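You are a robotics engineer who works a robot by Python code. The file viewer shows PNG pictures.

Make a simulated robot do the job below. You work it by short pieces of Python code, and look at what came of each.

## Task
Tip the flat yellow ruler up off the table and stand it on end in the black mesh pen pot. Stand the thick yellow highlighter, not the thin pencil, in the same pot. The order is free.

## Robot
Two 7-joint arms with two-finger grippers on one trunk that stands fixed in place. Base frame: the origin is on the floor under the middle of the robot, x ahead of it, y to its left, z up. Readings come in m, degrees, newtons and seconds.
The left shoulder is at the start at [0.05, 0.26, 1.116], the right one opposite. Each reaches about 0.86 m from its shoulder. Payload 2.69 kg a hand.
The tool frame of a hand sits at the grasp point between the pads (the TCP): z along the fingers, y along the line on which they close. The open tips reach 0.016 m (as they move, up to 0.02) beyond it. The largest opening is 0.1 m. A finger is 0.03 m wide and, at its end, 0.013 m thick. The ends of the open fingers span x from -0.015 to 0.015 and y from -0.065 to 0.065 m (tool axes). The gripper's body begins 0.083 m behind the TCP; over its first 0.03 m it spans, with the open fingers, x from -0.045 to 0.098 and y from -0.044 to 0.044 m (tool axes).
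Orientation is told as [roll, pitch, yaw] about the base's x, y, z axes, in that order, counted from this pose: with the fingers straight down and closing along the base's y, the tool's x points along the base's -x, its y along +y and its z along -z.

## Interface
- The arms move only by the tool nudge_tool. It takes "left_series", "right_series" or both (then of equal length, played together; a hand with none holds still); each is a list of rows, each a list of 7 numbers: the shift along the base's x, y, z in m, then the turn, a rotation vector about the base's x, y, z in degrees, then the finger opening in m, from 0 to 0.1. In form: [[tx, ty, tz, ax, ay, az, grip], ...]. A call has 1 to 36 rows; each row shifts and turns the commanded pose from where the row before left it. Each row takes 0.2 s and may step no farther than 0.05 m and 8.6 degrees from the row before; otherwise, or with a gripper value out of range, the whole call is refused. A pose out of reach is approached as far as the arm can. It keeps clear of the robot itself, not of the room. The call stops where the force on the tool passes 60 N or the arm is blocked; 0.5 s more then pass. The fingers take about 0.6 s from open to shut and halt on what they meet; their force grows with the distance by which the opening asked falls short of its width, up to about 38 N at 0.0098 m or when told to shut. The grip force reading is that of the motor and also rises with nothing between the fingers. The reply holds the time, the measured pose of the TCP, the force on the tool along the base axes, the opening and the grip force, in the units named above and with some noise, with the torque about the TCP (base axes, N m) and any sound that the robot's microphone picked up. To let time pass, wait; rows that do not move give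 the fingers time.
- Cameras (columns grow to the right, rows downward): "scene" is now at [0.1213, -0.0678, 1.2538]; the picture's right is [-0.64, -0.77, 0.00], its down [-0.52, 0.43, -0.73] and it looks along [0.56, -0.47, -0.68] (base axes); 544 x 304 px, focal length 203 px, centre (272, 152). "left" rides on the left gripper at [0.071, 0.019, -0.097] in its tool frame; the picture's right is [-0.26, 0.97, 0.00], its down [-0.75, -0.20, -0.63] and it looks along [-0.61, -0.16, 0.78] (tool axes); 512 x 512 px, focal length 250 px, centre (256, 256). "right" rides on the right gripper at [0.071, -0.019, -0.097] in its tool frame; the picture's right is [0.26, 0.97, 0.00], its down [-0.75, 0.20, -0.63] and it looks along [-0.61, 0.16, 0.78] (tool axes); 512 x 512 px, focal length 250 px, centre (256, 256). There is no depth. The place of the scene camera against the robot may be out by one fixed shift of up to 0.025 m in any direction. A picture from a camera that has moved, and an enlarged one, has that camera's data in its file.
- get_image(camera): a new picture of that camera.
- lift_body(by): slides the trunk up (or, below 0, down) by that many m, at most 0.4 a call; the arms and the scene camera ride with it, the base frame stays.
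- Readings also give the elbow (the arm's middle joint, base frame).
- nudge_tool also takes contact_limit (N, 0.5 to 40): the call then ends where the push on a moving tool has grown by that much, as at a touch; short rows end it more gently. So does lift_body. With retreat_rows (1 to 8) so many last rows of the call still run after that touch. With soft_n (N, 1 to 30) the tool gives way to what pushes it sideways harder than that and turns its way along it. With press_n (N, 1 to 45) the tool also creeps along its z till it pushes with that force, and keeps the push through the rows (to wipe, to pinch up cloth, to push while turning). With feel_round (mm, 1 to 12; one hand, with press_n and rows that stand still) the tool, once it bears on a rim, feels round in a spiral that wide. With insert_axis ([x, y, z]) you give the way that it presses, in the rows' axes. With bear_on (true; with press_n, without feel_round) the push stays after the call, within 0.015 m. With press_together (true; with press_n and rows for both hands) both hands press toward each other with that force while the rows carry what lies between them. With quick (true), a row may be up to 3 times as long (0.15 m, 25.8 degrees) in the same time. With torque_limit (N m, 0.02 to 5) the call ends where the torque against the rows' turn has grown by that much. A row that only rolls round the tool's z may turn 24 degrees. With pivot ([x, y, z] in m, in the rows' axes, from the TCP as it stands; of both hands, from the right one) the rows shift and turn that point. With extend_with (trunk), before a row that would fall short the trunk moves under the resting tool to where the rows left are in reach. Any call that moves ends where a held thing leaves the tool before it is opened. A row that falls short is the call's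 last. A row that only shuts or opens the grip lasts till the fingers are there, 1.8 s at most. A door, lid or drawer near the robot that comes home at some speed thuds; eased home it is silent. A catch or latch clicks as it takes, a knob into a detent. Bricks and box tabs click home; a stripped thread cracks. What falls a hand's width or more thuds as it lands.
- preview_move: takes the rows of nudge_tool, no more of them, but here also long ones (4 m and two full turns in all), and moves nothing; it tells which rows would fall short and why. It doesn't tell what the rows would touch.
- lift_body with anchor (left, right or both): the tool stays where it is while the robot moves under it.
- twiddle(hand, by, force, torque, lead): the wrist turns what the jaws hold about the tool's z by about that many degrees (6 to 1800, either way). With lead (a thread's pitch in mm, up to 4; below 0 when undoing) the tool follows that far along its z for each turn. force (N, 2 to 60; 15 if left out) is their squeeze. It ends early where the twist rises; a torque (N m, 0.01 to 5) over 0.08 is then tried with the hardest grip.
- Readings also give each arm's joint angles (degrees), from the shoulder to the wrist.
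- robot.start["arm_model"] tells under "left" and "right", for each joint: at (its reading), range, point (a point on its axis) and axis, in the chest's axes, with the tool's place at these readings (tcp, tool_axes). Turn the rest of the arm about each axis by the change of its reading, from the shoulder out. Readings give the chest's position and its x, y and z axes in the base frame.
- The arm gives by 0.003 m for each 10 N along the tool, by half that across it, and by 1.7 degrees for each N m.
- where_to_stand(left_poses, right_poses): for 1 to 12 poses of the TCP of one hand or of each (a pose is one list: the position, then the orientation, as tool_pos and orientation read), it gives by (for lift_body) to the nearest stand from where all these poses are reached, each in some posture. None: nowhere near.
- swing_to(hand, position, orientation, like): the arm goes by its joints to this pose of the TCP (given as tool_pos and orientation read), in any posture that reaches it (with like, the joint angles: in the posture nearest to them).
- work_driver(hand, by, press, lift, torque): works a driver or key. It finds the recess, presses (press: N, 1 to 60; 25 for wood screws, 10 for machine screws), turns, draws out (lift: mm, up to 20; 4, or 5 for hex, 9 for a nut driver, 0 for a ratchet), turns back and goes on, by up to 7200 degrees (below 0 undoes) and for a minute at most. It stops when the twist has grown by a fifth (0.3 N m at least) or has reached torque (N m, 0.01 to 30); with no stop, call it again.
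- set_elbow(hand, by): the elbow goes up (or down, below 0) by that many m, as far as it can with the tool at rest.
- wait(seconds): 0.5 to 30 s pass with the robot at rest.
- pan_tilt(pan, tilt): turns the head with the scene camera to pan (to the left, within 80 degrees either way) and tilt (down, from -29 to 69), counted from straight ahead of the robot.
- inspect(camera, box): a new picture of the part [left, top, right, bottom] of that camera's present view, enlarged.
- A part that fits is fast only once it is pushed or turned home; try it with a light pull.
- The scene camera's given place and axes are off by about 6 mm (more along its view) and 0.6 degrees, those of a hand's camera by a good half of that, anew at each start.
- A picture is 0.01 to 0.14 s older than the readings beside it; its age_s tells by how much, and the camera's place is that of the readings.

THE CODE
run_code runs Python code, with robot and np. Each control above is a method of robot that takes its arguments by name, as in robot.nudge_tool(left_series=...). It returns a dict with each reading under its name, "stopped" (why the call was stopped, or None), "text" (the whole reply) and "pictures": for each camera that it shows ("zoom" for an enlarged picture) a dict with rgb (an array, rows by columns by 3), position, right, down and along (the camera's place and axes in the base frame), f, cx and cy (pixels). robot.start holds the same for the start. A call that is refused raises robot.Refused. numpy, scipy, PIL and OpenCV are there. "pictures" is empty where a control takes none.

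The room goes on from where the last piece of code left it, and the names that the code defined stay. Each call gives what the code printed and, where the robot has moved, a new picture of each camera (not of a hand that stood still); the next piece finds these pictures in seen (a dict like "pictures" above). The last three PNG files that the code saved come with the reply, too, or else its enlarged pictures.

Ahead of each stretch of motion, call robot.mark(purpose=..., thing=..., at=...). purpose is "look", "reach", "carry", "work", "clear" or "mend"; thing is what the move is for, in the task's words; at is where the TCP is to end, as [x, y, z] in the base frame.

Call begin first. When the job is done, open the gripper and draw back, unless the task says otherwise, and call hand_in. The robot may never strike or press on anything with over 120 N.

Request:
begin()

```text
The code runs in /workdir/runs/start0.
time_s: 0.0
left_tool_pos: [0.4432, 0.0324, 1.1526]
left_orientation: [0.1, -0.1, 0.0]
left_wrist_force: [-0.4, -0.8, -0.5]
left_wrist_torque: [-0.01, 0.0, 0.0]
left_width: 0.1001
left_grasp_force: 0.0
left_joint angles: [112.1, 13.3, -77.1, 82.6, 110.3, -109.6, 75.3]
left_elbow: [0.3475, 0.317, 1.2428]
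right_tool_pos: [0.2913, -0.3368, 1.1692]
right_orientation: [0.1, 0.0, 0.1]
right_wrist_force: [-0.2, 0.2, -0.8]
right_wrist_torque: [-0.01, -0.03, 0.01]
right_width: 0.1001
right_grasp_force: 0.0
right_joint angles: [3.1, 119.7, 34.5, 119.8, -44.6, 102.6, -136.3]
right_elbow: [0.0569, -0.5454, 1.2899]
trunk travel left (down, up): [-0.174, 0.148]
chest position: [0.0001, -0.0011, 1.1163]
chest axes: [[1.0, 0.0002, 0.0], [-0.0002, 1.0, 0.0], [0.0, 0.0, 1.0]]
head pan, tilt: [-39.8, 42.7]
at 0 s; pictures: scene, right, left
```

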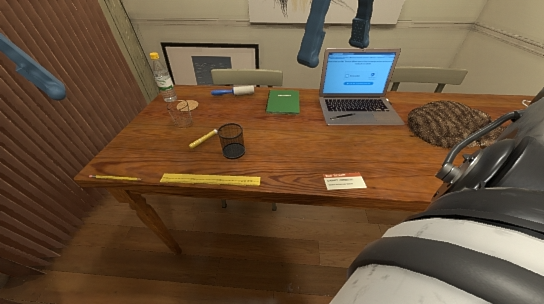

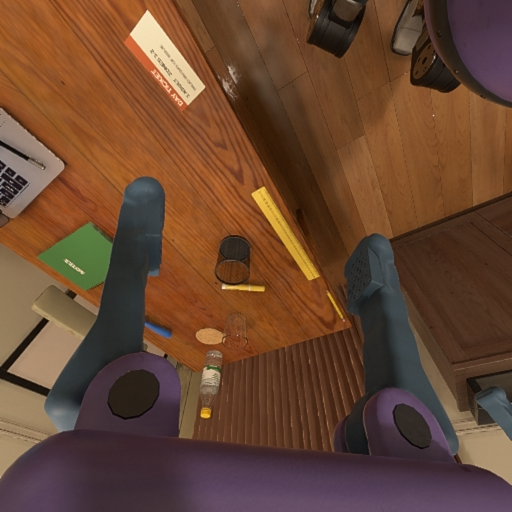

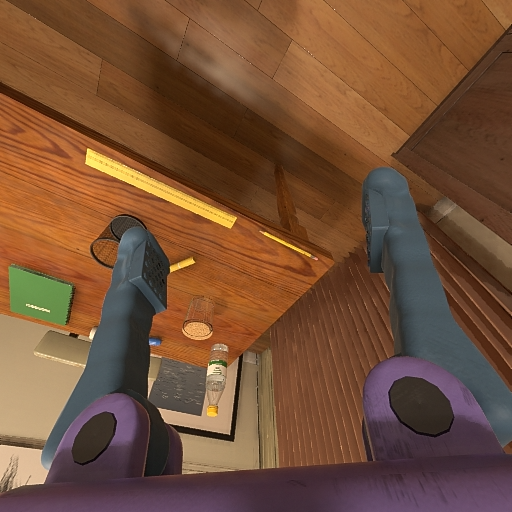

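```python
from PIL import Image
import json
st=robot.start
print(st.keys())
for k,p in st['pictures'].items():
    print(k,{a:(np.round(b,4).tolist() if a!='rgb' else b.shape) for a,b in p.items()})
print(st['arm_model'])
z=robot.inspect(camera='scene',box=[70,90,290,213])
print(z['text'])
for k,p in z['pictures'].items():
    print(k,{a:(np.round(b,4).tolist() if a!='rgb' else b.shape) for a,b in p.items()})
zs=z['pictures']['zoom']
zr=robot.inspect(camera='right',box=[190,170,360,340])['pictures']['zoom']
zl=robot.inspect(camera='left',box=[70,120,260,310])['pictures']['zoom']
```

```text
dict_keys(['stopped', 'text', 'time_s', 'left_tool_pos', 'left_orientation', 'left_wrist_force', 'left_wrist_torque', 'left_width', 'left_grasp_force', 'left_joint angles', 'left_elbow', 'right_tool_pos', 'right_orientation', 'right_wrist_force', 'right_wrist_torque', 'right_width', 'right_grasp_force', 'right_joint angles', 'right_elbow', 'trunk travel left (down, up)', 'chest position', 'chest axes', 'head pan, tilt', 'pictures', 'arm_model'])
scene {'position': [0.1213, -0.0678, 1.2538], 'right': [-0.6404, -0.768, 0.0], 'down': [-0.5207, 0.4342, -0.735], 'along': [0.5645, -0.4707, -0.678], 'f': 202.7, 'cx': 272.0, 'cy': 152.0, 'age_s': 0.045, 'rgb': (304, 544, 3)}
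right {'position': [0.2202, -0.3568, 1.2667], 'right': [-0.257, 0.9664, -0.0006], 'down': [0.7506, 0.2, 0.6297], 'along': [0.6087, 0.1614, -0.7768], 'f': 249.6, 'cx': 256.0, 'cy': 256.0, 'age_s': 0.043, 'rgb': (512, 512, 3)}
left {'position': [0.3736, 0.0522, 1.2503], 'right': [0.2574, 0.9663, -0.0004], 'down': [0.7517, -0.2, 0.6285], 'along': [0.6072, -0.1621, -0.7778], 'f': 249.6, 'cx': 256.0, 'cy': 256.0, 'age_s': 0.048, 'rgb': (512, 512, 3)}
{'left': {'at': [112.15, 13.28, -77.12, 82.58, 110.26, -109.62, 75.32], 'range': [[-66.0, 170.0], [-23.0, 147.0], [-147.0, 147.0], [2.0, 144.0], [-164.0, 164.0], [-115.0, 115.0], [-172.0, 172.0]], 'point': [[0.05, 0.1914, 0.0], [0.05, 0.26, 0.0], [0.1392, 0.2827, 0.0363], [0.3499, 0.3168, 0.1269], [0.392, 0.2305, 0.1678], [0.4439, 0.0323, 0.2409], [0.4439, 0.0323, 0.1859]], 'axis': [[0.0, -1.0, 0.0], [-0.377, 0.0, 0.9262], [-0.9014, -0.2298, -0.3669], [0.4149, -0.2169, -0.8836], [-0.2388, 0.9111, -0.3358], [-0.9673, -0.2536, -0.0001], [-0.0001, 0.0, 1.0]], 'slides': [False, False, False, False, False, False, False], 'tcp': [0.4439, 0.0323, 0.0359], 'tool_axes': [[-1.0, -0.0002, -0.0001], [-0.0002, 1.0, 0.0], [0.0001, 0.0, -1.0]]}, 'right': {'at': [3.08, 119.65, 34.47, 119.81, -44.56, 102.64, -136.26], 'range': [[-66.0, 170.0], [-23.0, 147.0], [-147.0, 147.0], [2.0, 144.0], [-164.0, 164.0], [-115.0, 115.0], [-172.0, 172.0]], 'point': [[0.05, -0.1914, 0.0], [0.05, -0.26, 0.0], [0.0474, -0.346, 0.0489], [0.0572, -0.5412, 0.1737], [0.1368, -0.4844, 0.2101], [0.2901, -0.3375, 0.2577], [0.2901, -0.3375, 0.2027]], 'axis': [[0.0, -1.0, 0.0], [-0.9986, 0.0, -0.0538], [-0.0266, -0.869, 0.494], [-0.6037, 0.4079, 0.685], [0.7046, 0.675, 0.219], [-0.6919, 0.722, 0.0005], [-0.0002, 0.0005, -1.0]], 'slides': [False, False, False, False, False,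 False, False], 'tcp': [0.29, -0.3374, 0.0527], 'tool_axes': [[-1.0, -0.0007, 0.0002], [-0.0007, 1.0, 0.0005], [-0.0002, 0.0005, -1.0]]}}
2.47 times; it has an f, cx and cy of its own
zoom {'position': [0.1213, -0.0678, 1.2538], 'right': [-0.6404, -0.768, 0.0], 'down': [-0.5207, 0.4342, -0.735], 'along': [0.5645, -0.4707, -0.678], 'f': 500.9, 'cx': 499.4, 'cy': 153.2, 'age_s': 0.045, 'rgb': (304, 544, 3)}
at 0 s; pictures: 002_zoom.png, 003_zoom.png, 004_zoom.png
```

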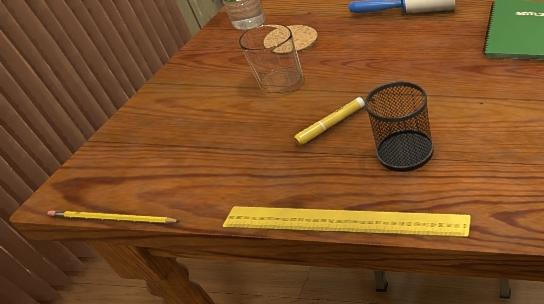

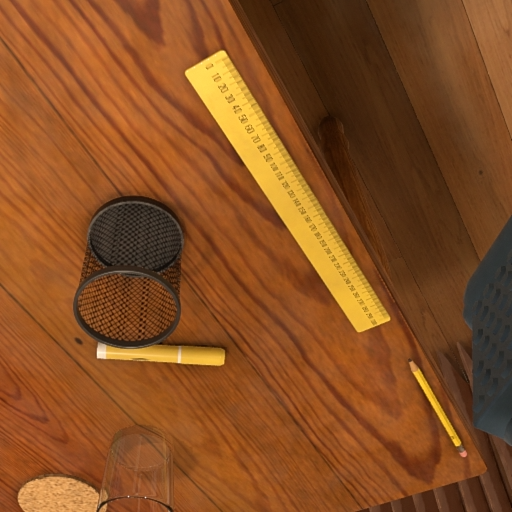

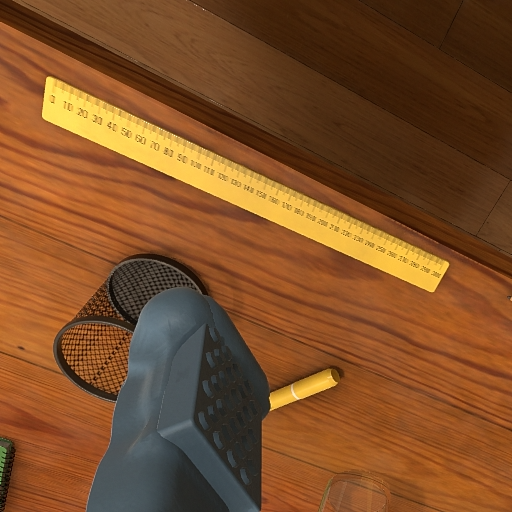

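```python
def ray(p,u,v):
    d=np.array(p['along'])+np.array(p['right'])*(u-p['cx'])/p['f']+np.array(p['down'])*(v-p['cy'])/p['f']
    return np.array(p['position']),d/np.linalg.norm(d)
def tri(*obs):
    A=np.zeros((3,3));b=np.zeros(3);rs=[]
    for p,u,v in obs:
        o,d=ray(p,u,v);M=np.eye(3)-np.outer(d,d);A+=M;b+=M@o;rs.append((o,M))
    x=np.linalg.solve(A,b)
    return x,[float(np.linalg.norm(M@(x-o))) for o,M in rs]
def onz(p,u,v,z):
    o,d=ray(p,u,v);return o+d*(z-o[2])/d[2]
def proj(p,x):
    d=np.array(x)-np.array(p['position']);zz=d@np.array(p['along'])
    return np.array([p['cx']+p['f']*(d@np.array(p['right']))/zz,p['cy']+p['f']*(d@np.array(p['down']))/zz])
np.set_printoptions(precision=4,suppress=True)
pts={'r0front':[(zs,468.5,237),(zr,223,50),(zl,47.5,75)],
'r0back':[(zs,471,215),(zr,184,72),(zl,41.5,118.5)],
'r300front':[(zs,222,226.5),(zr,391,319),(zl,451,262)],
'r300back':[(zs,232,206.5),(zr,357.5,333),(zl,433.5,292.5)],
'hlcap':[(zs,298,139),(zr,225,356.5),(zl,337,375)],
'pencil tip':[(zs,180,221),(zr,409,359)]}
for k,o in pts.items():
    print(k,tri(*o), tri(*o[-2:]))
Z={}
for name,cam,box in [('r0r','right',[230,165,315,250]),('r1r','right',[270,220,355,305]),('potr','right',[195,222,280,307])]:
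    Z[name]=robot.inspect(camera=cam,box=box)['pictures']['zoom']
```

```text
r0front (array([ 0.4266, -0.2815,  0.7704]), [0.006436974874599652, 0.004266039349268174, 0.003805766842091134]) (array([ 0.4248, -0.2843,  0.7657]), [0.0015545484036171057, 0.0015545484036170285])
r0back (array([ 0.4499, -0.3038,  0.7722]), [0.007108834634292096, 0.0049111693733452306, 0.003318178451873359]) (array([ 0.4481, -0.307 ,  0.7668]), [0.0007497395101884559, 0.0007497395101884633])
r300front (array([ 0.6378, -0.0601,  0.766 ]), [0.005875078219379806, 0.003717784742107466, 0.0031289764166809305]) (array([ 0.638 , -0.0617,  0.7615]), [0.0011434059263921831, 0.0011434059263921667])
r300back (array([ 0.6623, -0.0823,  0.7664]), [0.007217708417359543, 0.004416674738687096, 0.0036172575225710503]) (array([ 0.6622, -0.0851,  0.7622]), [0.0011040226965593819, 0.0011040226965593908])
hlcap (array([ 0.719 , -0.1962,  0.7753]), [0.007754858265335273, 0.005380204198235873, 0.0029569205915624167]) (array([ 0.7201, -0.1984,  0.7685]), [0.0001804931853855271, 0.00018049318538538285])
pencil tip (array([ 0.6897, -0.0195,  0.7601]), [0.00317603800706031, 0.003176038007060481]) (array([ 0.6897, -0.0195,  0.7601]), [0.00317603800706031, 0.003176038007060481])
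at 0 s; pictures: 005_zoom.png, 006_zoom.png, 007_zoom.png
```

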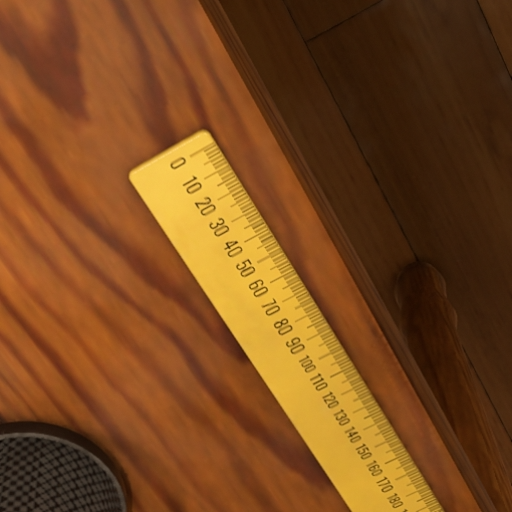

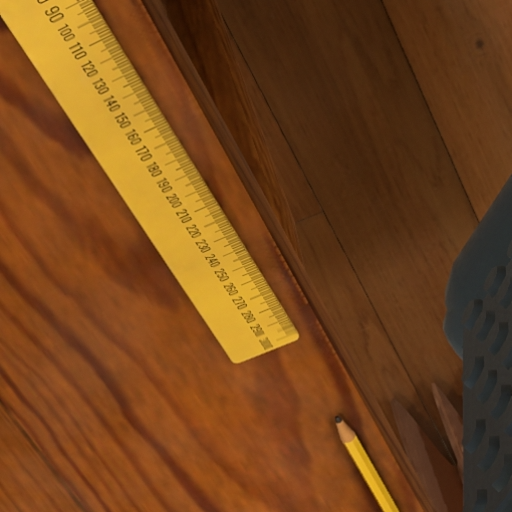

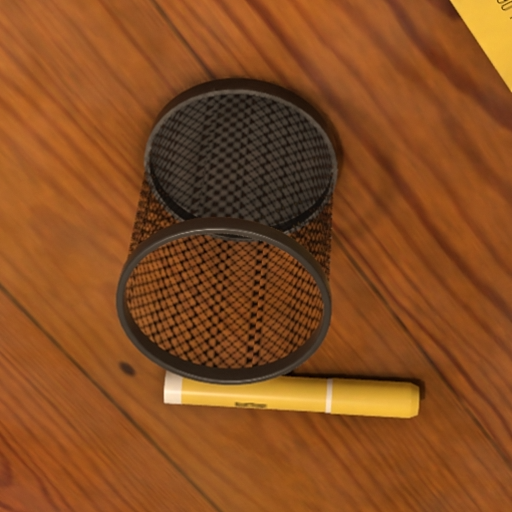

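```python
for name,cam,box in [('r0s','scene',[200,160,290,211]),('f1','right',[100,165,220,285]),('f2','right',[315,220,435,340])]:
    Z[name]=robot.inspect(camera=cam,box=box)['pictures']['zoom']
```

```text
at 0 s; pictures: 008_zoom.png, 009_zoom.png, 010_zoom.png
```

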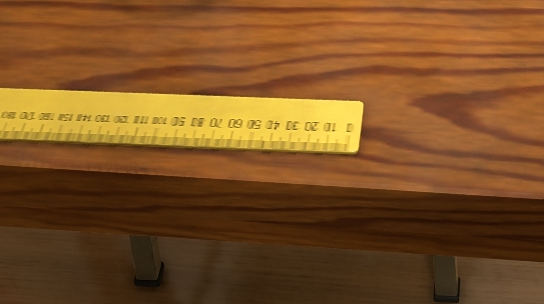

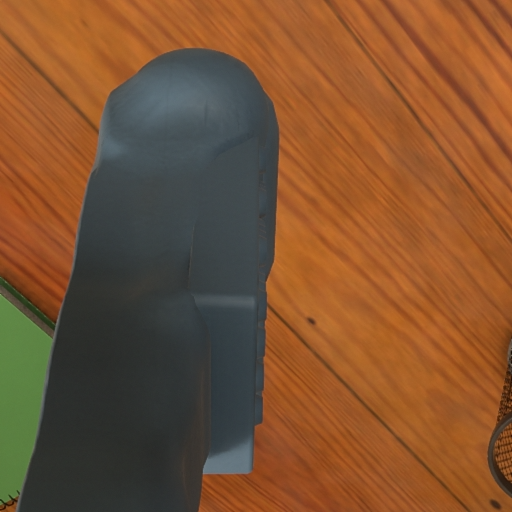

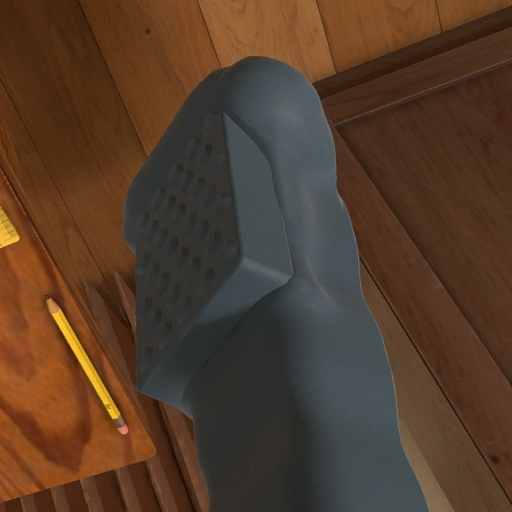

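```python
for name,cam,box in [('pots','scene',[172,114,262,165]),('potl','left',[80,200,165,285]),('r1l','left',[180,180,265,265])]:
    Z[name]=robot.inspect(camera=cam,box=box)['pictures']['zoom']
```

```text
at 0 s; pictures: 011_zoom.png, 012_zoom.png, 013_zoom.png
```

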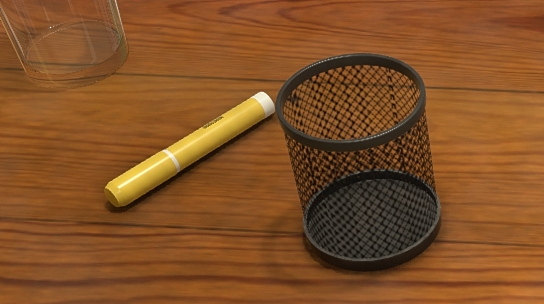

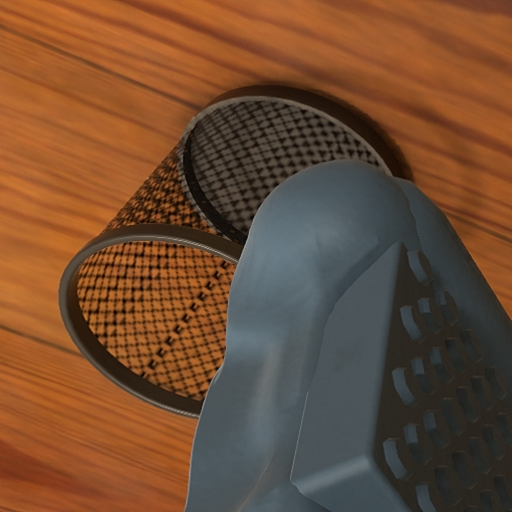

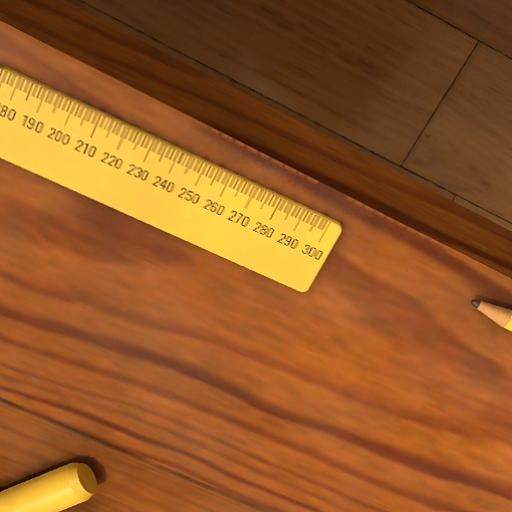

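```python
for name,cam,box in [('fs1','scene',[270,22,360,73]),('fs2','scene',[310,5,400,56]),('fs3','scene',[0,55,90,106])]:
    Z[name]=robot.inspect(camera=cam,box=box)['pictures']['zoom']
```

```text
at 0 s; pictures: 014_zoom.png, 015_zoom.png, 016_zoom.png
```

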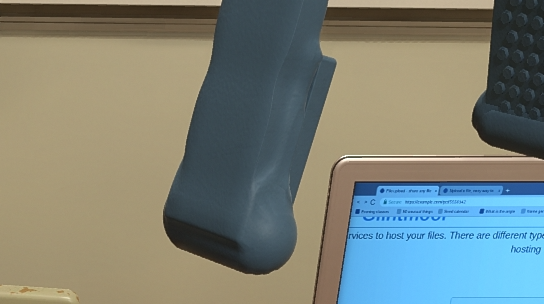

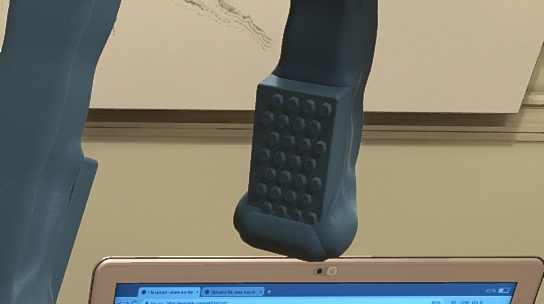

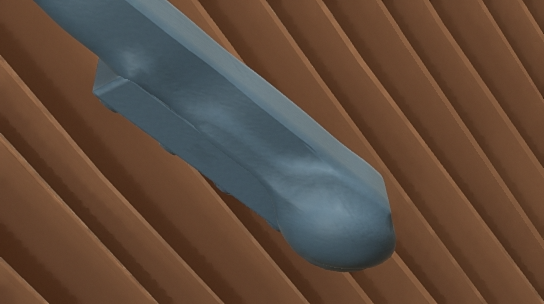

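```python
from scipy.spatial.transform import Rotation as Rot, Slerp
from scipy.optimize import least_squares
import cv2
R0=np.diag([-1.,1,-1])
def o2R(o): return Rot.from_euler('xyz',o,degrees=True).as_matrix()@R0
def R2o(R): return Rot.from_matrix(R@R0.T).as_euler('xyz',degrees=True)
def rv(v): return Rot.from_rotvec(np.array(v,float),degrees=True).as_matrix()
AM=st['arm_model']
def fk(h,q,chest=np.array([0,0,1.1163]),allp=False):
    m=AM[h];R=np.eye(3);t=np.zeros(3);P=[]
    for i in range(7):
        p=np.array(m['point'][i]);a=np.array(m['axis'][i]);a=a/np.linalg.norm(a)
        P.append(R@p+t+chest)
        Ri=rv(a*(q[i]-m['at'][i]))
        t=t+R@(p-Ri@p);R=R@Ri
    pos=R@np.array(m['tcp'])+t+chest;Rt=R@np.array(m['tool_axes']).T
    return (pos,Rt,np.array(P)) if allp else (pos,Rt)
def ik(h,pos,R,q0,w=2e-5):
    rg=np.array(AM[h]['range']);q0=np.clip(np.array(q0,float),rg[:,0]+1,rg[:,1]-1)
    def f(q):
        p,Rt=fk(h,q);return np.r_[p-pos,0.2*Rot.from_matrix(Rt@R.T).as_rotvec(),w*(q-q0)]
    s=least_squares(f,q0,bounds=(rg[:,0],rg[:,1]));return s.x,np.linalg.norm(s.fun[:6])
zt=0.763
print('edge')
for p,u,v in [(Z['r0r'],197,0),(Z['r0r'],345,270),(Z['r0r'],478,511),(Z['r1r'],280,262),(Z['r1r'],335,350),(Z['r1l'],220,135),(Z['r1l'],390,220),(Z['r1l'],0,22)]:
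    print(onz(p,u,v,zt))
print('ruler')
for p,u,v in [(Z['r0r'],207,127),(Z['r0r'],127,174),(Z['r1r'],301,338),(Z['r1r'],234,365),(Z['r1l'],344,224),(Z['r1l'],307,294)]:
    print(onz(p,u,v,zt+.002))
print('hl cap',tri((Z['potr'],419,400),(Z['r1l'],84,480)), tri((Z['potr'],419,400),(Z['r1l'],84,480),(Z['pots'],112,195)))
print('hl white',tri((Z['potr'],164,388),(Z['pots'],271,101)))
for u,v in [(419,400),(164,388),(370,380),(370,416),(300,377),(300,411)]: print(onz(Z['potr'],u,v,zt+.008))
# pot rim (outer silhouette)
def circ(P):
    A=np.c_[2*P[:,:2],np.ones(len(P))];b=(P[:,:2]**2).sum(1);s=np.linalg.lstsq(A,b,rcond=None)[0];return s[:2],np.sqrt(s[2]+s[:2]@s[:2])
for zr_ in [0.85,0.855,0.86,0.865]:
    a=circ(np.array([onz(Z['potr'],u,v,zr_) for u,v in [(121,302),(225,230),(328,307),(225,381),(150,250),(300,255),(150,355),(298,360)]]))
    b=circ(np.array([onz(Z['potl'],u,v,zr_) for u,v in [(63,295),(80,255),(140,238),(200,247),(235,260),(110,372),(190,414)]]))
    c=circ(np.array([onz(Z['pots'],u,v,zr_) for u,v in [(278,108),(360,55),(424,92),(345,142),(305,70),(400,125)]]))
    print(zr_,a,b,c)
print('base',circ(np.array([onz(Z['potr'],u,v,zt+.01) for u,v in [(147,160),(240,92),(335,168),(240,236),(175,110),(310,117)]])))
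S0=st['pictures']['scene']
for n_,u,v in [('laptop FL',326,124),('laptop FR',404,124),('ticket',324,175),('ticket',326,190),('glass',183,122),('book',267,113),('book',300,113),('hat',410,130)]:
    print(n_,onz(S0,u,v,zt+.012))
```

```text
edge
[ 0.3844 -0.2995  0.763 ]
[ 0.4669 -0.2184  0.763 ]
[ 0.5604 -0.126   0.763 ]
[ 0.5983 -0.0899  0.763 ]
[ 0.6417 -0.0434  0.763 ]
[ 0.5899 -0.093   0.763 ]
[ 0.6384 -0.0445  0.763 ]
[ 0.5314 -0.15    0.763 ]
ruler
[ 0.4254 -0.2843  0.765 ]
[ 0.4497 -0.307   0.765 ]
[ 0.637 -0.063  0.765]
[ 0.6611 -0.0861  0.765 ]
[ 0.6346 -0.061   0.765 ]
[ 0.66   -0.0839  0.765 ]
hl cap (array([ 0.7179, -0.1998,  0.7717]), [0.0007875528512033629, 0.0007875528512031045]) (array([ 0.7178, -0.1965,  0.7765]), [0.00558323064916251, 0.002604499928571623, 0.007938240164547547])
hl white (array([ 0.7528, -0.3154,  0.7674]), [0.00603884479934535, 0.0060388447993456])
[ 0.7175 -0.1995  0.771 ]
[ 0.7407 -0.3178  0.771 ]
[ 0.7105 -0.2255  0.771 ]
[ 0.7342 -0.2191  0.771 ]
[ 0.717  -0.2576  0.771 ]
[ 0.7394 -0.2523  0.771 ]
0.85 (array([ 0.6093, -0.3094]), np.float64(0.03898574097102326)) (array([ 0.6073, -0.3179]), np.float64(0.03954396425471708)) (array([ 0.6284, -0.3101]), np.float64(0.04016332310216824))
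0.855 (array([ 0.6046, -0.31  ]), np.float64(0.038517949502687006)) (array([ 0.6044, -0.3133]), np.float64(0.039050035148361244)) (array([ 0.6221, -0.3071]), np.float64(0.03966600607514831))
0.86 (array([ 0.5999, -0.3105]), np.float64(0.03805015803434762)) (array([ 0.6014, -0.3087]), np.float64(0.03855610604200739)) (array([ 0.6158, -0.3041]), np.float64(0.03916868904812235))
0.865 (array([ 0.5953, -0.3111]), np.float64(0.03758236656601384)) (array([ 0.5985, -0.3041]), np.float64(0.03806217693565197)) (array([ 0.6095, -0.3011]), np.float64(0.03867137202110448))
base (array([ 0.6008, -0.3099]), np.float64(0.03828606847553076))
laptop FL [ 0.5082 -0.6785  0.775 ]
laptop FR [ 0.3035 -0.924   0.775 ]
ticket [ 0.3358 -0.4567  0.775 ]
ticket [ 0.2952 -0.4164  0.775 ]
glass [ 0.8975 -0.2341  0.775 ]
book [ 0.7285 -0.5455  0.775 ]
book [ 0.6355 -0.657   0.775 ]
hat [ 0.2694 -0.9007  0.775 ]
at 0 s; pictures: none, as the robot has not moved
```

```python
from scipy.interpolate import PchipInterpolator
last=dict(st)
def pose(h): return np.array(last[h+'_tool_pos']),o2R(last[h+'_orientation'])
G={'left':0.1,'right':0.1}
def mkrows(start,wps,g0,vmax=0.04,wmax=7.5,nmin=3,n=None):
    # start=(p,R); wps=[(p,R,g)], smooth path with eased ends
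    P=[np.array(start[0],float)]+[np.array(w[0],float) for w in wps];Rs=[start[1]]+[w[1] for w in wps];gs=[g0]+[w[2] for w in wps]
    d=[max(np.linalg.norm(P[i+1]-P[i])/vmax,np.degrees(Rot.from_matrix(Rs[i+1]@Rs[i].T).magnitude())/wmax,1e-3) for i in range(len(wps))]
    s=np.r_[0,np.cumsum(d)];fp=PchipInterpolator(s,np.array(P));fr=Slerp(s,Rot.from_matrix(np.array(Rs)))
    N=n or max(nmin,int(np.ceil(s[-1]))+2)
    while True:
        w=np.ones(N)
        if N>=5: w[0]=w[-1]=0.35;w[1]=w[-2]=0.75
        elif N>=3: w[0]=w[-1]=0.6
        ss=np.clip(np.r_[0,np.cumsum(w)]/w.sum()*s[-1],0,s[-1]);pp=fp(ss);rr=fr(ss);gg=np.interp(ss,s,gs)
        rows=np.array([np.r_[pp[i+1]-pp[i],(rr[i+1]*rr[i].inv()).as_rotvec(degrees=True),gg[i+1]] for i in range(N)])
        if np.linalg.norm(rows[:,:3],axis=1).max()<0.049 and np.linalg.norm(rows[:,3:6],axis=1).max()<8.5: return rows.tolist()
        N+=1
def upd(r,show=True):
    last.update({k:v for k,v in r.items() if k!='pictures'})
    if show: print(r['text'])
    return r
def go(h,wps,kw={},**k):
    rows=mkrows(pose(h),wps,G[h],**k);G[h]=rows[-1][6]
    return upd(robot.nudge_tool(**{h+'_series':rows},**kw))
def dirv(a): return np.array([np.cos(np.radians(a)),np.sin(np.radians(a)),0])
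UP=np.array([0,0,1.])
def Rxz(x,z):
    z=np.array(z)/np.linalg.norm(z);x=np.array(x)-z*(np.array(x)@z);x/=np.linalg.norm(x);return np.c_[x,np.cross(z,x),z]
def simq(h,start,rows,q):
    p,R=start;out=[]
    for r in rows:
        p=p+np.array(r[:3]);R=rv(r[3:6])@R;q,e=ik(h,p,R,q);out.append((p,q,e,fk(h,q,allp=True)[2][3]))
    return out
# right
rowsR=mkrows(pose('right'),[([0.5223,-0.2067,0.825],o2R([0,0,-43.7]),0.092)],0.1)
print(len(rowsR),robot.preview_move(right_series=rowsR)['text'])
print(simq('right',pose('right'),rowsR,last['right_joint angles'])[-1])
# left
RL=Rxz(dirv(65),dirv(-25));pg=np.array([0.549,-0.1035,0.765])
rowsL=mkrows(pose('left'),[(pg-0.08*dirv(-25),RL,0.05)],0.1)
print(len(rowsL),robot.preview_move(left_series=rowsL)['text'])
o=simq('left',pose('left'),rowsL,last['left_joint angles'])
for a in o[::3]+o[-1:]: print(a)
RP=Rxz(UP,dirv(-45))
rows2=mkrows((pg-0.08*dirv(-25),RL),[(pg,RL,0.05),([0.575,-0.31,1.17],RP,0.05),([0.575,-0.31,1.05],RP,0.05)],0.05)
o2=simq('left',(pg-0.08*dirv(-25),RL),rows2,o[-1][1])
for a in o2[::3]+o2[-1:]: print(a)
```

```text
13 right hand would fall short: row 12, 13 (row 12: joint 1, 2 at its end (1 is at the shoulder); short by 0.023 m and 2.0 degrees; another posture of the arm reaches the last pose; with extend_with the robot looks for a place from which the rows are in reach)
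(array([ 0.5223, -0.2067,  0.825 ]), array([-66.    , 147.    ,  42.3907,  98.4477, -71.9998,  50.2938,
       -84.9433]), np.float64(0.02781862264639349), array([ 0.3155, -0.4284,  1.2183]))
21 every row is in reach
(array([0.4438, 0.0305, 1.1455]), array([ 112.0675,   13.0859,  -77.7584,   84.0938,  108.6669, -109.0647,
         74.4955]), np.float64(3.038898499130122e-07), array([0.3504, 0.3156, 1.2426]))
(array([0.4486, 0.0159, 1.09  ]), array([ 110.8208,   11.1591,  -83.8969,   94.713 ,   95.3565, -103.7794,
         68.9245]), np.float64(8.995815242997731e-07), array([0.3554, 0.3043, 1.2347]))
(array([ 0.4538, -0.    ,  1.0295]), array([109.4961,   7.7619, -93.2294, 104.786 ,  78.7324, -98.042 ,
        66.3678]), np.float64(1.0305107505008952e-06), array([0.3611, 0.2848, 1.2252]))
(array([ 0.459 , -0.016 ,  0.9689]), array([ 107.8146,    2.1789, -105.8736,  111.3707,   59.5182,  -93.7826,
         67.0064]), np.float64(1.2614233111628468e-06), array([0.3663, 0.2533, 1.2122]))
(array([ 0.4642, -0.0319,  0.9083]), array([ 104.7686,   -5.9533, -121.441 ,  112.5271,   39.0008,  -92.1961,
         69.5549]), np.float64(1.4512784843127287e-06), array([0.3683, 0.2088, 1.1894]))
(array([ 0.4694, -0.0479,  0.8478]), array([  98.9161,  -15.6109, -138.7076,  107.1246,   20.119 ,  -93.1075,
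         71.828 ]), np.float64(1.4866757264999728e-06), array([0.3628, 0.1585, 1.1501]))
(array([ 0.4746, -0.0638,  0.7872]), array([  82.8546,  -13.1417, -147.    ,   95.2493,   -7.7031,  -94.1924,
         58.9647]), np.float64(4.098592297336251e-06), array([0.3643, 0.1743, 1.06  ]))
(array([ 0.4765, -0.0697,  0.765 ]), array([  76.4262,   -9.9166, -147.    ,   89.3606,  -19.7522,  -91.3639,
         52.7476]), np.float64(1.0754200467069527e-06), array([0.3602, 0.1924, 1.0241]))
(array([ 0.4902, -0.075 ,  0.765 ]), array([  76.4499,  -10.0358, -146.4045,   86.7823,  -19.6594,  -88.7793,
         53.0414]), np.float64(4.6505921528837535e-07), array([0.3601, 0.1916, 1.0244]))
(array([ 0.5528, -0.1175,  0.7698]), array([  75.9172,  -15.0708, -146.211 ,   70.5427,  -17.7155,  -76.2815,
         50.7083]), np.float64(8.566029006905497e-07), array([0.3522, 0.1634, 1.0233]))
(array([ 0.5632, -0.1741,  0.8445]), array([  86.3052,  -21.3105, -145.4967,   71.569 ,  -11.7933,  -72.1805,
         32.3624]), np.float64(1.56087737418056e-06), array([0.3516, 0.1295, 1.0803]))
(array([ 0.5699, -0.2337,  0.97  ]), array([ 101.6919,  -22.3792, -135.0362,   74.9643,   -5.7925,  -62.171 ,
          7.8993]), np.float64(2.4681405536030067e-06), array([0.3464, 0.1213, 1.1632]))
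(array([ 0.5736, -0.2829,  1.0946]), array([ 115.1404,  -22.9006, -126.0126,   71.0466,    3.0515,  -46.733 ,
        -17.0922]), np.float64(3.3752541805697774e-06), array([0.3244, 0.1167, 1.2321]))
(array([ 0.575 , -0.3088,  1.1664]), array([ 121.136 ,  -22.9693, -121.1072,   64.3714,   10.7863,  -32.9138,
        -43.4428]), np.float64(4.309981632024541e-06), array([0.3096, 0.1154, 1.2611]))
(array([ 0.575 , -0.31  ,  1.1046]), array([ 112.6954,  -22.9466, -121.5213,   64.7749,    2.4389,  -36.0428,
        -47.0487]), np.float64(2.2028436712227273e-06), array([0.3282, 0.1156, 1.2213]))
(array([ 0.575, -0.31 ,  1.05 ]), array([ 102.7403,  -22.3869, -119.9569,   63.404 ,   -5.5142,  -38.8538,
        -49.2731]), np.float64(1.8615707405914846e-06), array([0.3433, 0.1183, 1.1724]))
at 0 s; pictures: scene
```

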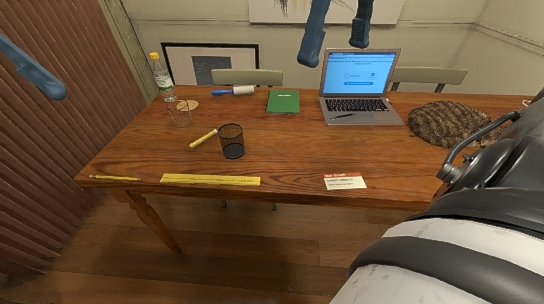

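```python
def longrows(start,wps):
    p,R=start;rows=[]
    for w in wps:
        rows.append(np.r_[np.array(w[0])-p,Rot.from_matrix(w[1]@R.T).as_rotvec(degrees=True),w[2]].tolist());p,R=np.array(w[0]),w[1]
    return rows
print(robot.preview_move(left_series=longrows(pose('left'),[(pg-0.08*dirv(-25),RL,0.05),(pg,RL,0.05),([0.575,-0.31,1.17],RP,0.05),([0.575,-0.31,1.05],RP,0.05)]))['text'])
pd=np.array([0.5223,-0.2067,0.825]);Rd=o2R([0,0,-43.7])
rng=np.random.default_rng(0);rg=np.array(AM['right']['range']);sols=[]
for i in range(40):
    q,e=ik('right',pd,Rd,rng.uniform(rg[:,0],rg[:,1]))
    if e<1e-3: sols.append(q)
sols.sort(key=lambda q:np.abs(q-np.array(last['right_joint angles'])).sum())
for q in sols: print(np.round(q),fk('right',q,allp=True)[2][3])
```

```text
every row is in reach
[  47.   25.  -40.   91. -131.  112.  -96.] [ 0.2826 -0.3892  0.9202]
[  49.   28.  -45.   91. -127.  110.  -94.] [ 0.2863 -0.4008  0.9329]
[  68.   37.  -73.   91. -108.   93.  -85.] [ 0.3065 -0.4435  1.0171]
[  77.   38.  -86.   91. -100.   86.  -83.] [ 0.3144 -0.4493  1.0567]
[  95.   36. -111.   91.  -86.   71.  -82.] [ 0.327  -0.4398  1.1316]
[ 104.   32. -125.   91.  -78.   63.  -84.] [ 0.3326 -0.4218  1.1734]
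[  45.   23.  -36.   91.   44. -115.   81.] [ 0.2788 -0.3757  0.9076]
[  45.   23.  -36.   91.   44. -115.   81.] [ 0.2788 -0.3757  0.9076]
[  45.   23.  -36.   91.   44. -115.   81.] [ 0.2788 -0.3757  0.9076]
[  45.   23.  -36.   91.   44. -115.   81.] [ 0.2788 -0.3757  0.9077]
[  47.   26.  -41.   91.   49. -112.   84.] [ 0.2831 -0.3906  0.9216]
[  54.   31.  -52.   91.   58. -106.   89.] [ 0.2917 -0.4158  0.9532]
[ 68.  37. -74.  91.  73. -93.  95.] [ 0.307  -0.4441  1.0196]
[ 77.  38. -87.  91.  80. -86.  97.] [ 0.3146 -0.4494  1.058 ]
[  88.   38. -102.   91.   88.  -77.   98.] [ 0.3225 -0.4467  1.1029]
[ 106.   31. -128.   91.  105.  -60.   96.] [ 0.3338 -0.4156  1.1838]
[ 116.   21. -147.   91.  123.  -47.   88.] [ 0.3382 -0.3657  1.2389]
at 0 s; pictures: scene
```

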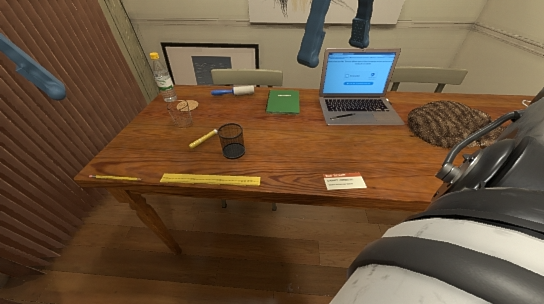

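```python
pd=np.array([0.5223,-0.2067,0.85])
qd,e=ik('right',pd,Rd,[80,38,-90,91,-97,83,-82]);print(qd,e)
q0=np.array(last['right_joint angles'])
for t in np.linspace(0,1,11):
    p,R,P=fk('right',q0+(qd-q0)*t,allp=True);print(round(t,1),p,R[:,2],P[3],P[5])
ha=np.array([0.7175,-0.1995,0.771]);hb=np.array([0.7407,-0.3178,0.771]);hu=(ha-hb)/np.linalg.norm(ha-hb)
Rh=Rxz(hu,-UP);ph=ha-0.025*hu+UP*0.012
Rp=Rxz(UP,dirv(45)*np.cos(np.radians(13))-UP*np.sin(np.radians(13)))
rows=mkrows((pd,Rd),[(ph+UP*0.08,Rh,0.05),(ph,Rh,0.05),([0.61,-0.30,0.99],Rp,0.05),([0.62,-0.29,0.87],Rp,0.05)],0.05)
o=simq('right',(pd,Rd),rows,qd)
for a in o[::2]+o[-1:]: print(a)
```

```text
[ 82.3003  38.891  -89.5743  92.286  -96.1695  85.8417 -82.7015] 3.5203486194047224e-07
0.0 [ 0.2902 -0.3373  1.1693] [ 0.0017 -0.0003 -1.    ] [ 0.0571 -0.541   1.2903] [ 0.2899 -0.3373  1.3743]
0.1 [ 0.3103 -0.3787  1.1498] [ 0.0486  0.1258 -0.9909] [ 0.0436 -0.564   1.246 ] [ 0.3004 -0.4045  1.3529]
0.2 [ 0.3312 -0.4093  1.1176] [ 0.08    0.237  -0.9682] [ 0.0425 -0.58    1.1988] [ 0.3148 -0.4579  1.3161]
0.3 [ 0.355  -0.4239  1.0762] [ 0.0897  0.3295 -0.9399] [ 0.0541 -0.5886  1.1525] [ 0.3366 -0.4915  1.2689]
0.4 [ 0.3821 -0.42    1.0305] [ 0.0758  0.3982 -0.9142] [ 0.0775 -0.5894  1.1106] [ 0.3666 -0.5017  1.2179]
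0.5 [ 0.4109 -0.3981  0.9856] [ 0.0413  0.4368 -0.8986] [ 0.1108 -0.5825  1.0766] [ 0.4025 -0.4877  1.1698]
0.6 [ 0.4389 -0.3619  0.9452] [-0.0053  0.4381 -0.8989] [ 0.1513 -0.5683  1.053 ] [ 0.44   -0.4517  1.1295]
0.7 [ 0.4635 -0.3176  0.9112] [-0.0502  0.3957 -0.917 ] [ 0.1956 -0.5472  1.0415] [ 0.4738 -0.3987  1.0992]
0.8 [ 0.4842 -0.2724  0.8839] [-0.0757  0.306  -0.949 ] [ 0.2403 -0.5201  1.0427] [ 0.4997 -0.3352  1.0784]
0.9 [ 0.5025 -0.2337  0.8631] [-0.0635  0.171  -0.9832] [ 0.2818 -0.488   1.0561] [ 0.5156 -0.2688  1.0647]
1.0 [ 0.5223 -0.2067  0.85  ] [ 0.  0. -1.] [ 0.317  -0.4517  1.0804] [ 0.5223 -0.2067  1.055 ]
(array([ 0.5424, -0.2084,  0.8522]), array([ 82.6463,  36.828 , -89.2569,  87.1226, -95.6978,  86.0497,
       -83.7507]), np.float64(1.1048253980278485e-06), array([ 0.3239, -0.4418,  1.0812]))
(array([ 0.6312, -0.2161,  0.8595]), array([ 84.0187,  24.7564, -88.1714,  59.1097, -94.3114,  86.633 ,
       -89.3374]), np.float64(5.0640269429401225e-06), array([ 0.3564, -0.3801,  1.0848]))
(array([ 0.7003, -0.2221,  0.8626]), array([  85.5299,    0.3251,  -87.1666,    7.4285,  -93.3804,   85.6477,
       -104.6477]), np.float64(0.0014126052600379484), array([ 0.3792, -0.2419,  1.0916]))
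(array([ 0.7223, -0.224 ,  0.8611]), array([ 85.3685,   0.405 , -85.9651,   7.0504, -94.7545,  82.4865,
       -94.4263]), np.float64(0.01675718545677699), array([ 0.3792, -0.2424,  1.0911]))
(array([ 0.7223, -0.224 ,  0.7836]), array([ 78.6323,   0.4521, -85.4839,   7.0532, -96.1179,  74.4285,
       -94.3227]), np.float64(0.024114306958356528), array([ 0.374 , -0.2427,  1.0528]))
(array([ 0.7171, -0.2276,  0.7926]), array([ 78.6157,   3.5662, -79.1474,   7.051 , -91.7909,  73.931 ,
       -93.5449]), np.float64(0.01033934809641212), array([ 0.3748, -0.261 ,  1.0547]))
(array([ 0.7024, -0.2375,  0.8198]), array([ 80.2703,   5.187 , -73.2539,   2.    , -85.3018,  76.751 ,
       -96.1545]), np.float64(0.012242603100478096), array([ 0.3766, -0.2708,  1.0662]))
(array([ 0.6817, -0.2515,  0.8579]), array([ 81.8083,   9.8585, -68.9569,   2.    , -77.9492,  81.7936,
       -96.1606]), np.float64(0.03916594358123791), array([ 0.376 , -0.2981,  1.0766]))
(array([ 0.6585, -0.2672,  0.9006]), array([ 83.147 ,  14.7385, -65.9485,   2.    , -69.5285,  87.4016,
       -95.7031]), np.float64(0.06625251187913993), array([ 0.3724, -0.3263,  1.0858]))
(array([ 0.6366, -0.282 ,  0.941 ]), array([ 83.786 ,  19.297 , -63.9713,   2.    , -60.2222,  92.1616,
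       -94.7023]), np.float64(0.09114855413457902), array([ 0.3665, -0.3521,  1.0907]))
(array([ 0.6194, -0.2937,  0.9727]), array([ 83.0981,  23.0002, -62.468 ,   2.    , -50.1168,  95.0001,
       -93.7416]), np.float64(0.11248184562579254), array([ 0.3595, -0.3726,  1.0881]))
(array([ 0.6105, -0.2997,  0.9891]), array([ 80.1659,  25.2485, -60.4675,   2.    , -39.1506,  95.2347,
       -94.1881]), np.float64(0.1288352847994149), array([ 0.3531, -0.385 ,  1.0738]))
(array([ 0.6119, -0.2979,  0.9618]), array([ 75.1158,  25.0576, -61.2016,   2.    , -31.4585,  93.1249,
       -98.4865]), np.float64(0.1277163651325875), array([ 0.3485, -0.3839,  1.0469]))
(array([ 0.6183, -0.2915,  0.8856]), array([  65.9358,   23.2406,  -60.8375,    2.    ,  -24.6489,   87.684 ,
       -107.7792]), np.float64(0.10966165187342644), array([ 0.3371, -0.3742,  0.9988]))
(array([ 0.62, -0.29,  0.87]), array([  64.2394,   22.7728,  -61.5944,    2.    ,  -22.5416,   86.3498,
       -109.5864]), np.float64(0.10489847403447543), array([ 0.3343, -0.3715,  0.9897]))
at 0 s; pictures: none, as the robot has not moved
```

```python
def rectify(p,origin,ex,ey,W,H,s):
    jj,ii=np.meshgrid(np.arange(W),np.arange(H))
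    X=np.array(origin)[None,None]+(jj-W/2)[...,None]*s*np.array(ex)+(ii-H/2)[...,None]*s*np.array(ey)
    d=X-np.array(p['position']);zz=d@np.array(p['along'])
    u=p['cx']+p['f']*(d@np.array(p['right']))/zz-0.5;v=p['cy']+p['f']*(d@np.array(p['down']))/zz-0.5
    return cv2.remap(np.ascontiguousarray(p['rgb']),u.astype(np.float32),v.astype(np.float32),cv2.INTER_CUBIC)
Image.fromarray(rectify(Z['fs3'],[0.435,-0.022,1.16],[0,-1,0],[0,0,-1],500,600,1e-4)).save('finger.png')
robot.mark(purpose='reach',thing='flat yellow ruler',at=[0.5223,-0.2067,0.781])
r=upd(robot.swing_to(hand='right',position=pd.tolist(),orientation=[0,0,-43.7],like=qd.tolist()))
```

```text
time_s: 4.4
left_tool_pos: [0.4433, 0.0324, 1.1526]
left_orientation: [0.1, -0.1, 0.0]
left_wrist_force: [-1.0, 0.8, 0.1]
left_wrist_torque: [0.0, 0.0, 0.03]
left_width: 0.1001
left_grasp_force: 0.1
left_joint angles: [112.3, 13.4, -77.4, 82.7, 110.5, -109.4, 75.3]
left_elbow: [0.3496, 0.315, 1.2426]
right_tool_pos: [0.5212, -0.2077, 0.8488]
right_orientation: [-0.2, 0.0, -43.8]
right_wrist_force: [-0.2, -0.2, 0.9]
right_wrist_torque: [-0.01, -0.03, -0.01]
right_width: 0.1001
right_grasp_force: 0.2
right_joint angles: [81.8, 38.8, -89.0, 92.2, -96.5, 86.3, -82.6]
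right_elbow: [0.3196, -0.4505, 1.077]
trunk travel left (down, up): [-0.174, 0.148]
chest position: [0.0001, -0.001, 1.1167]
chest axes: [[1.0, 0.0, -0.0001], [0.0, 1.0, -0.0001], [0.0001, 0.0001, 1.0]]
head pan, tilt: [-39.8, 42.7]
at 4 s; pictures: scene, right, finger.png
```

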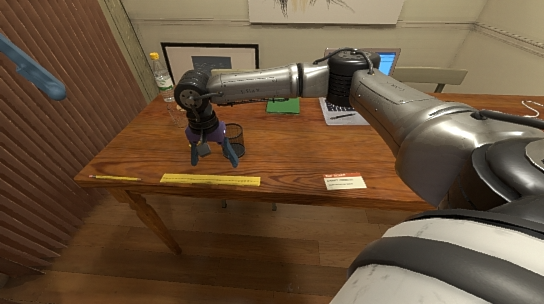

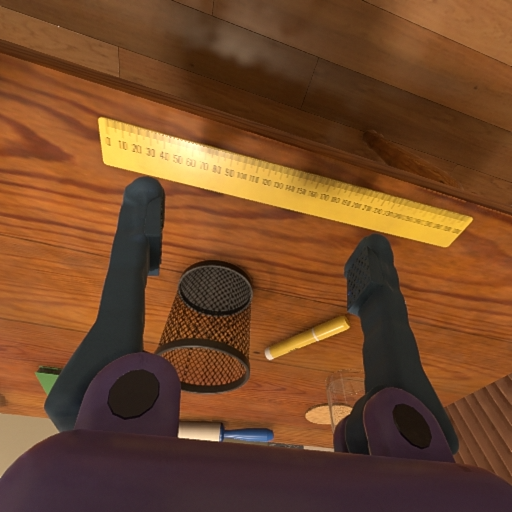

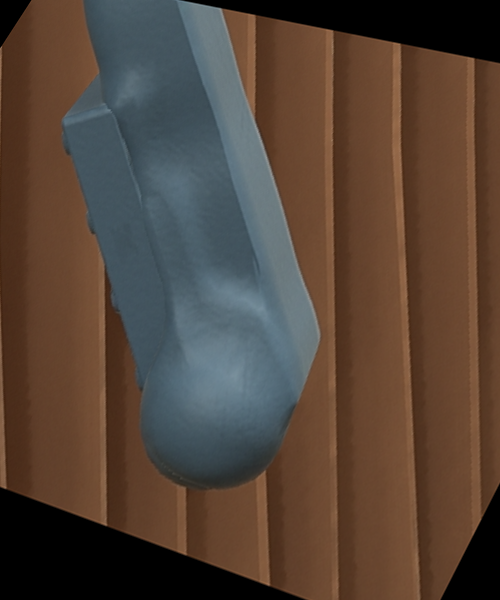

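```python
R1=seen['right']
for name,cam,box in [('a0','right',[80,70,200,190]),('a1','right',[380,160,500,280]),('a2','right',[145,215,365,435])]:
    Z[name]=robot.inspect(camera=cam,box=box)['pictures']['zoom']
```

```text
at 4 s; pictures: 024_zoom.png, 025_zoom.png, 026_zoom.png
```

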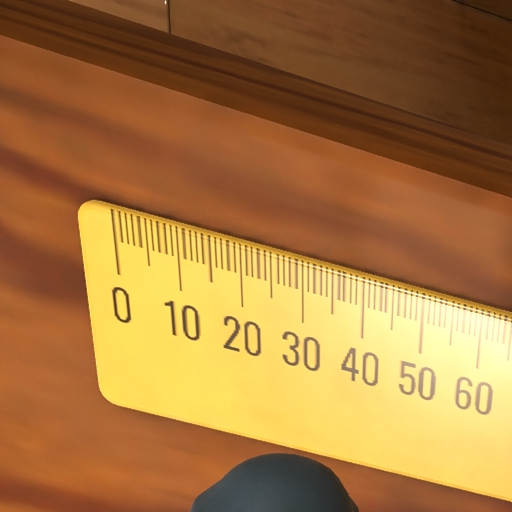

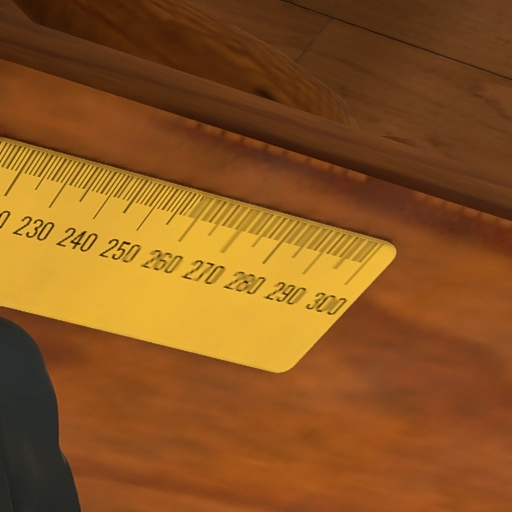

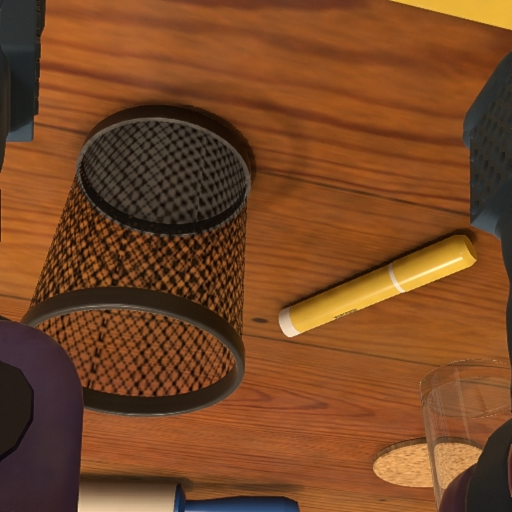

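```python
print(tri((Z['r0r'],207,127),(Z['a0'],77,197)),tri((Z['r0r'],127,174),(Z['a0'],102,402)))
print(tri((Z['r1r'],301,338),(Z['a1'],402,245)),tri((Z['r1r'],234,365),(Z['a1'],286,375)))
for zz in [0.760,0.763,0.766,0.769]:
    print(zz,np.linalg.norm(onz(Z['a0'],118.5,274,zz)-onz(Z['a1'],346,285,zz)))
zz=0.765
C=np.array([onz(Z['a0'],77,197,zz),onz(Z['a0'],102,402,zz),onz(Z['a1'],402,245,zz),onz(Z['a1'],286,375,zz)]);print(C,C.mean(0))
d=C[2:].mean(0)-C[:2].mean(0);print(np.linalg.norm(d),np.degrees(np.arctan2(d[1],d[0])))
E=np.array([onz(Z['a0'],0,34,zz-.002),onz(Z['a0'],511,196,zz-.002),onz(Z['a1'],0,57,zz-.002),onz(Z['a1'],511,221,zz-.002)]);print(E)
eu=(E[3]-E[0])/np.linalg.norm(E[3]-E[0]);en=np.array([eu[1],-eu[0],0]);print(np.degrees(np.arctan2(eu[1],eu[0])),(E-E[0])@en,(C-E[0])@en)
print('hl',tri((Z['potr'],419,400),(Z['a2'],472,249)),tri((Z['potr'],164,388),(Z['a2'],283,323)),tri((Z['potr'],329,396),(Z['a2'],396,278)))
for zr_ in [0.85,0.855,0.86,0.865]:
    print(zr_,circ(np.array([onz(Z['a2'],u,v,zr_) for u,v in [(30,322),(70,308),(120,305),(180,315),(225,340),(243,368),(220,399),(170,414),(110,413)]])))
```

```text
(array([ 0.4326, -0.2831,  0.7507]), [0.001583893851000138, 0.001583893851000097]) (array([ 0.4575, -0.3064,  0.7513]), [0.0015952112328961674, 0.0015952112328961384])
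(array([ 0.6295, -0.0683,  0.7742]), [7.66219315457217e-05, 7.662193154582409e-05]) (array([ 0.6598, -0.0864,  0.7671]), [0.0007319496930439909, 0.0007319496930439672])
0.76 0.2935032625921537
0.763 0.2888147120715124
0.766 0.2841261615508709
0.769 0.27943761103022946
[[ 0.4356 -0.276   0.765 ]
 [ 0.4588 -0.2979  0.765 ]
 [ 0.6385 -0.0628  0.765 ]
 [ 0.6629 -0.0847  0.765 ]] [ 0.5489 -0.1803  0.765 ]
0.2947471644634581 46.33245697144399
[[ 0.4161 -0.2697  0.763 ]
 [ 0.4675 -0.2186  0.763 ]
 [ 0.5635 -0.1233  0.763 ]
 [ 0.6446 -0.0431  0.763 ]]
44.75872764434985 [ 0.     -0.0001 -0.0002 -0.    ] [0.0182 0.0501 0.0097 0.0424]
hl (array([ 0.726 , -0.1961,  0.7648]), [0.00189725310826151, 0.0018972531082614467]) (array([ 0.7523, -0.3169,  0.7603]), [0.0003217572592994963, 0.00032175725929938593]) (array([ 0.7344, -0.2392,  0.7638]), [0.000953327746282776, 0.0009533277462829514])
0.85 (array([ 0.6115, -0.3073]), np.float64(0.039338572566453144))
0.855 (array([ 0.6037, -0.3004]), np.float64(0.03732739809986252))
0.86 (array([ 0.5958, -0.2934]), np.float64(0.03531622363327394))
0.865 (array([ 0.588 , -0.2864]), np.float64(0.03330504916668447))
at 4 s; pictures: none, as the robot has not moved
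```

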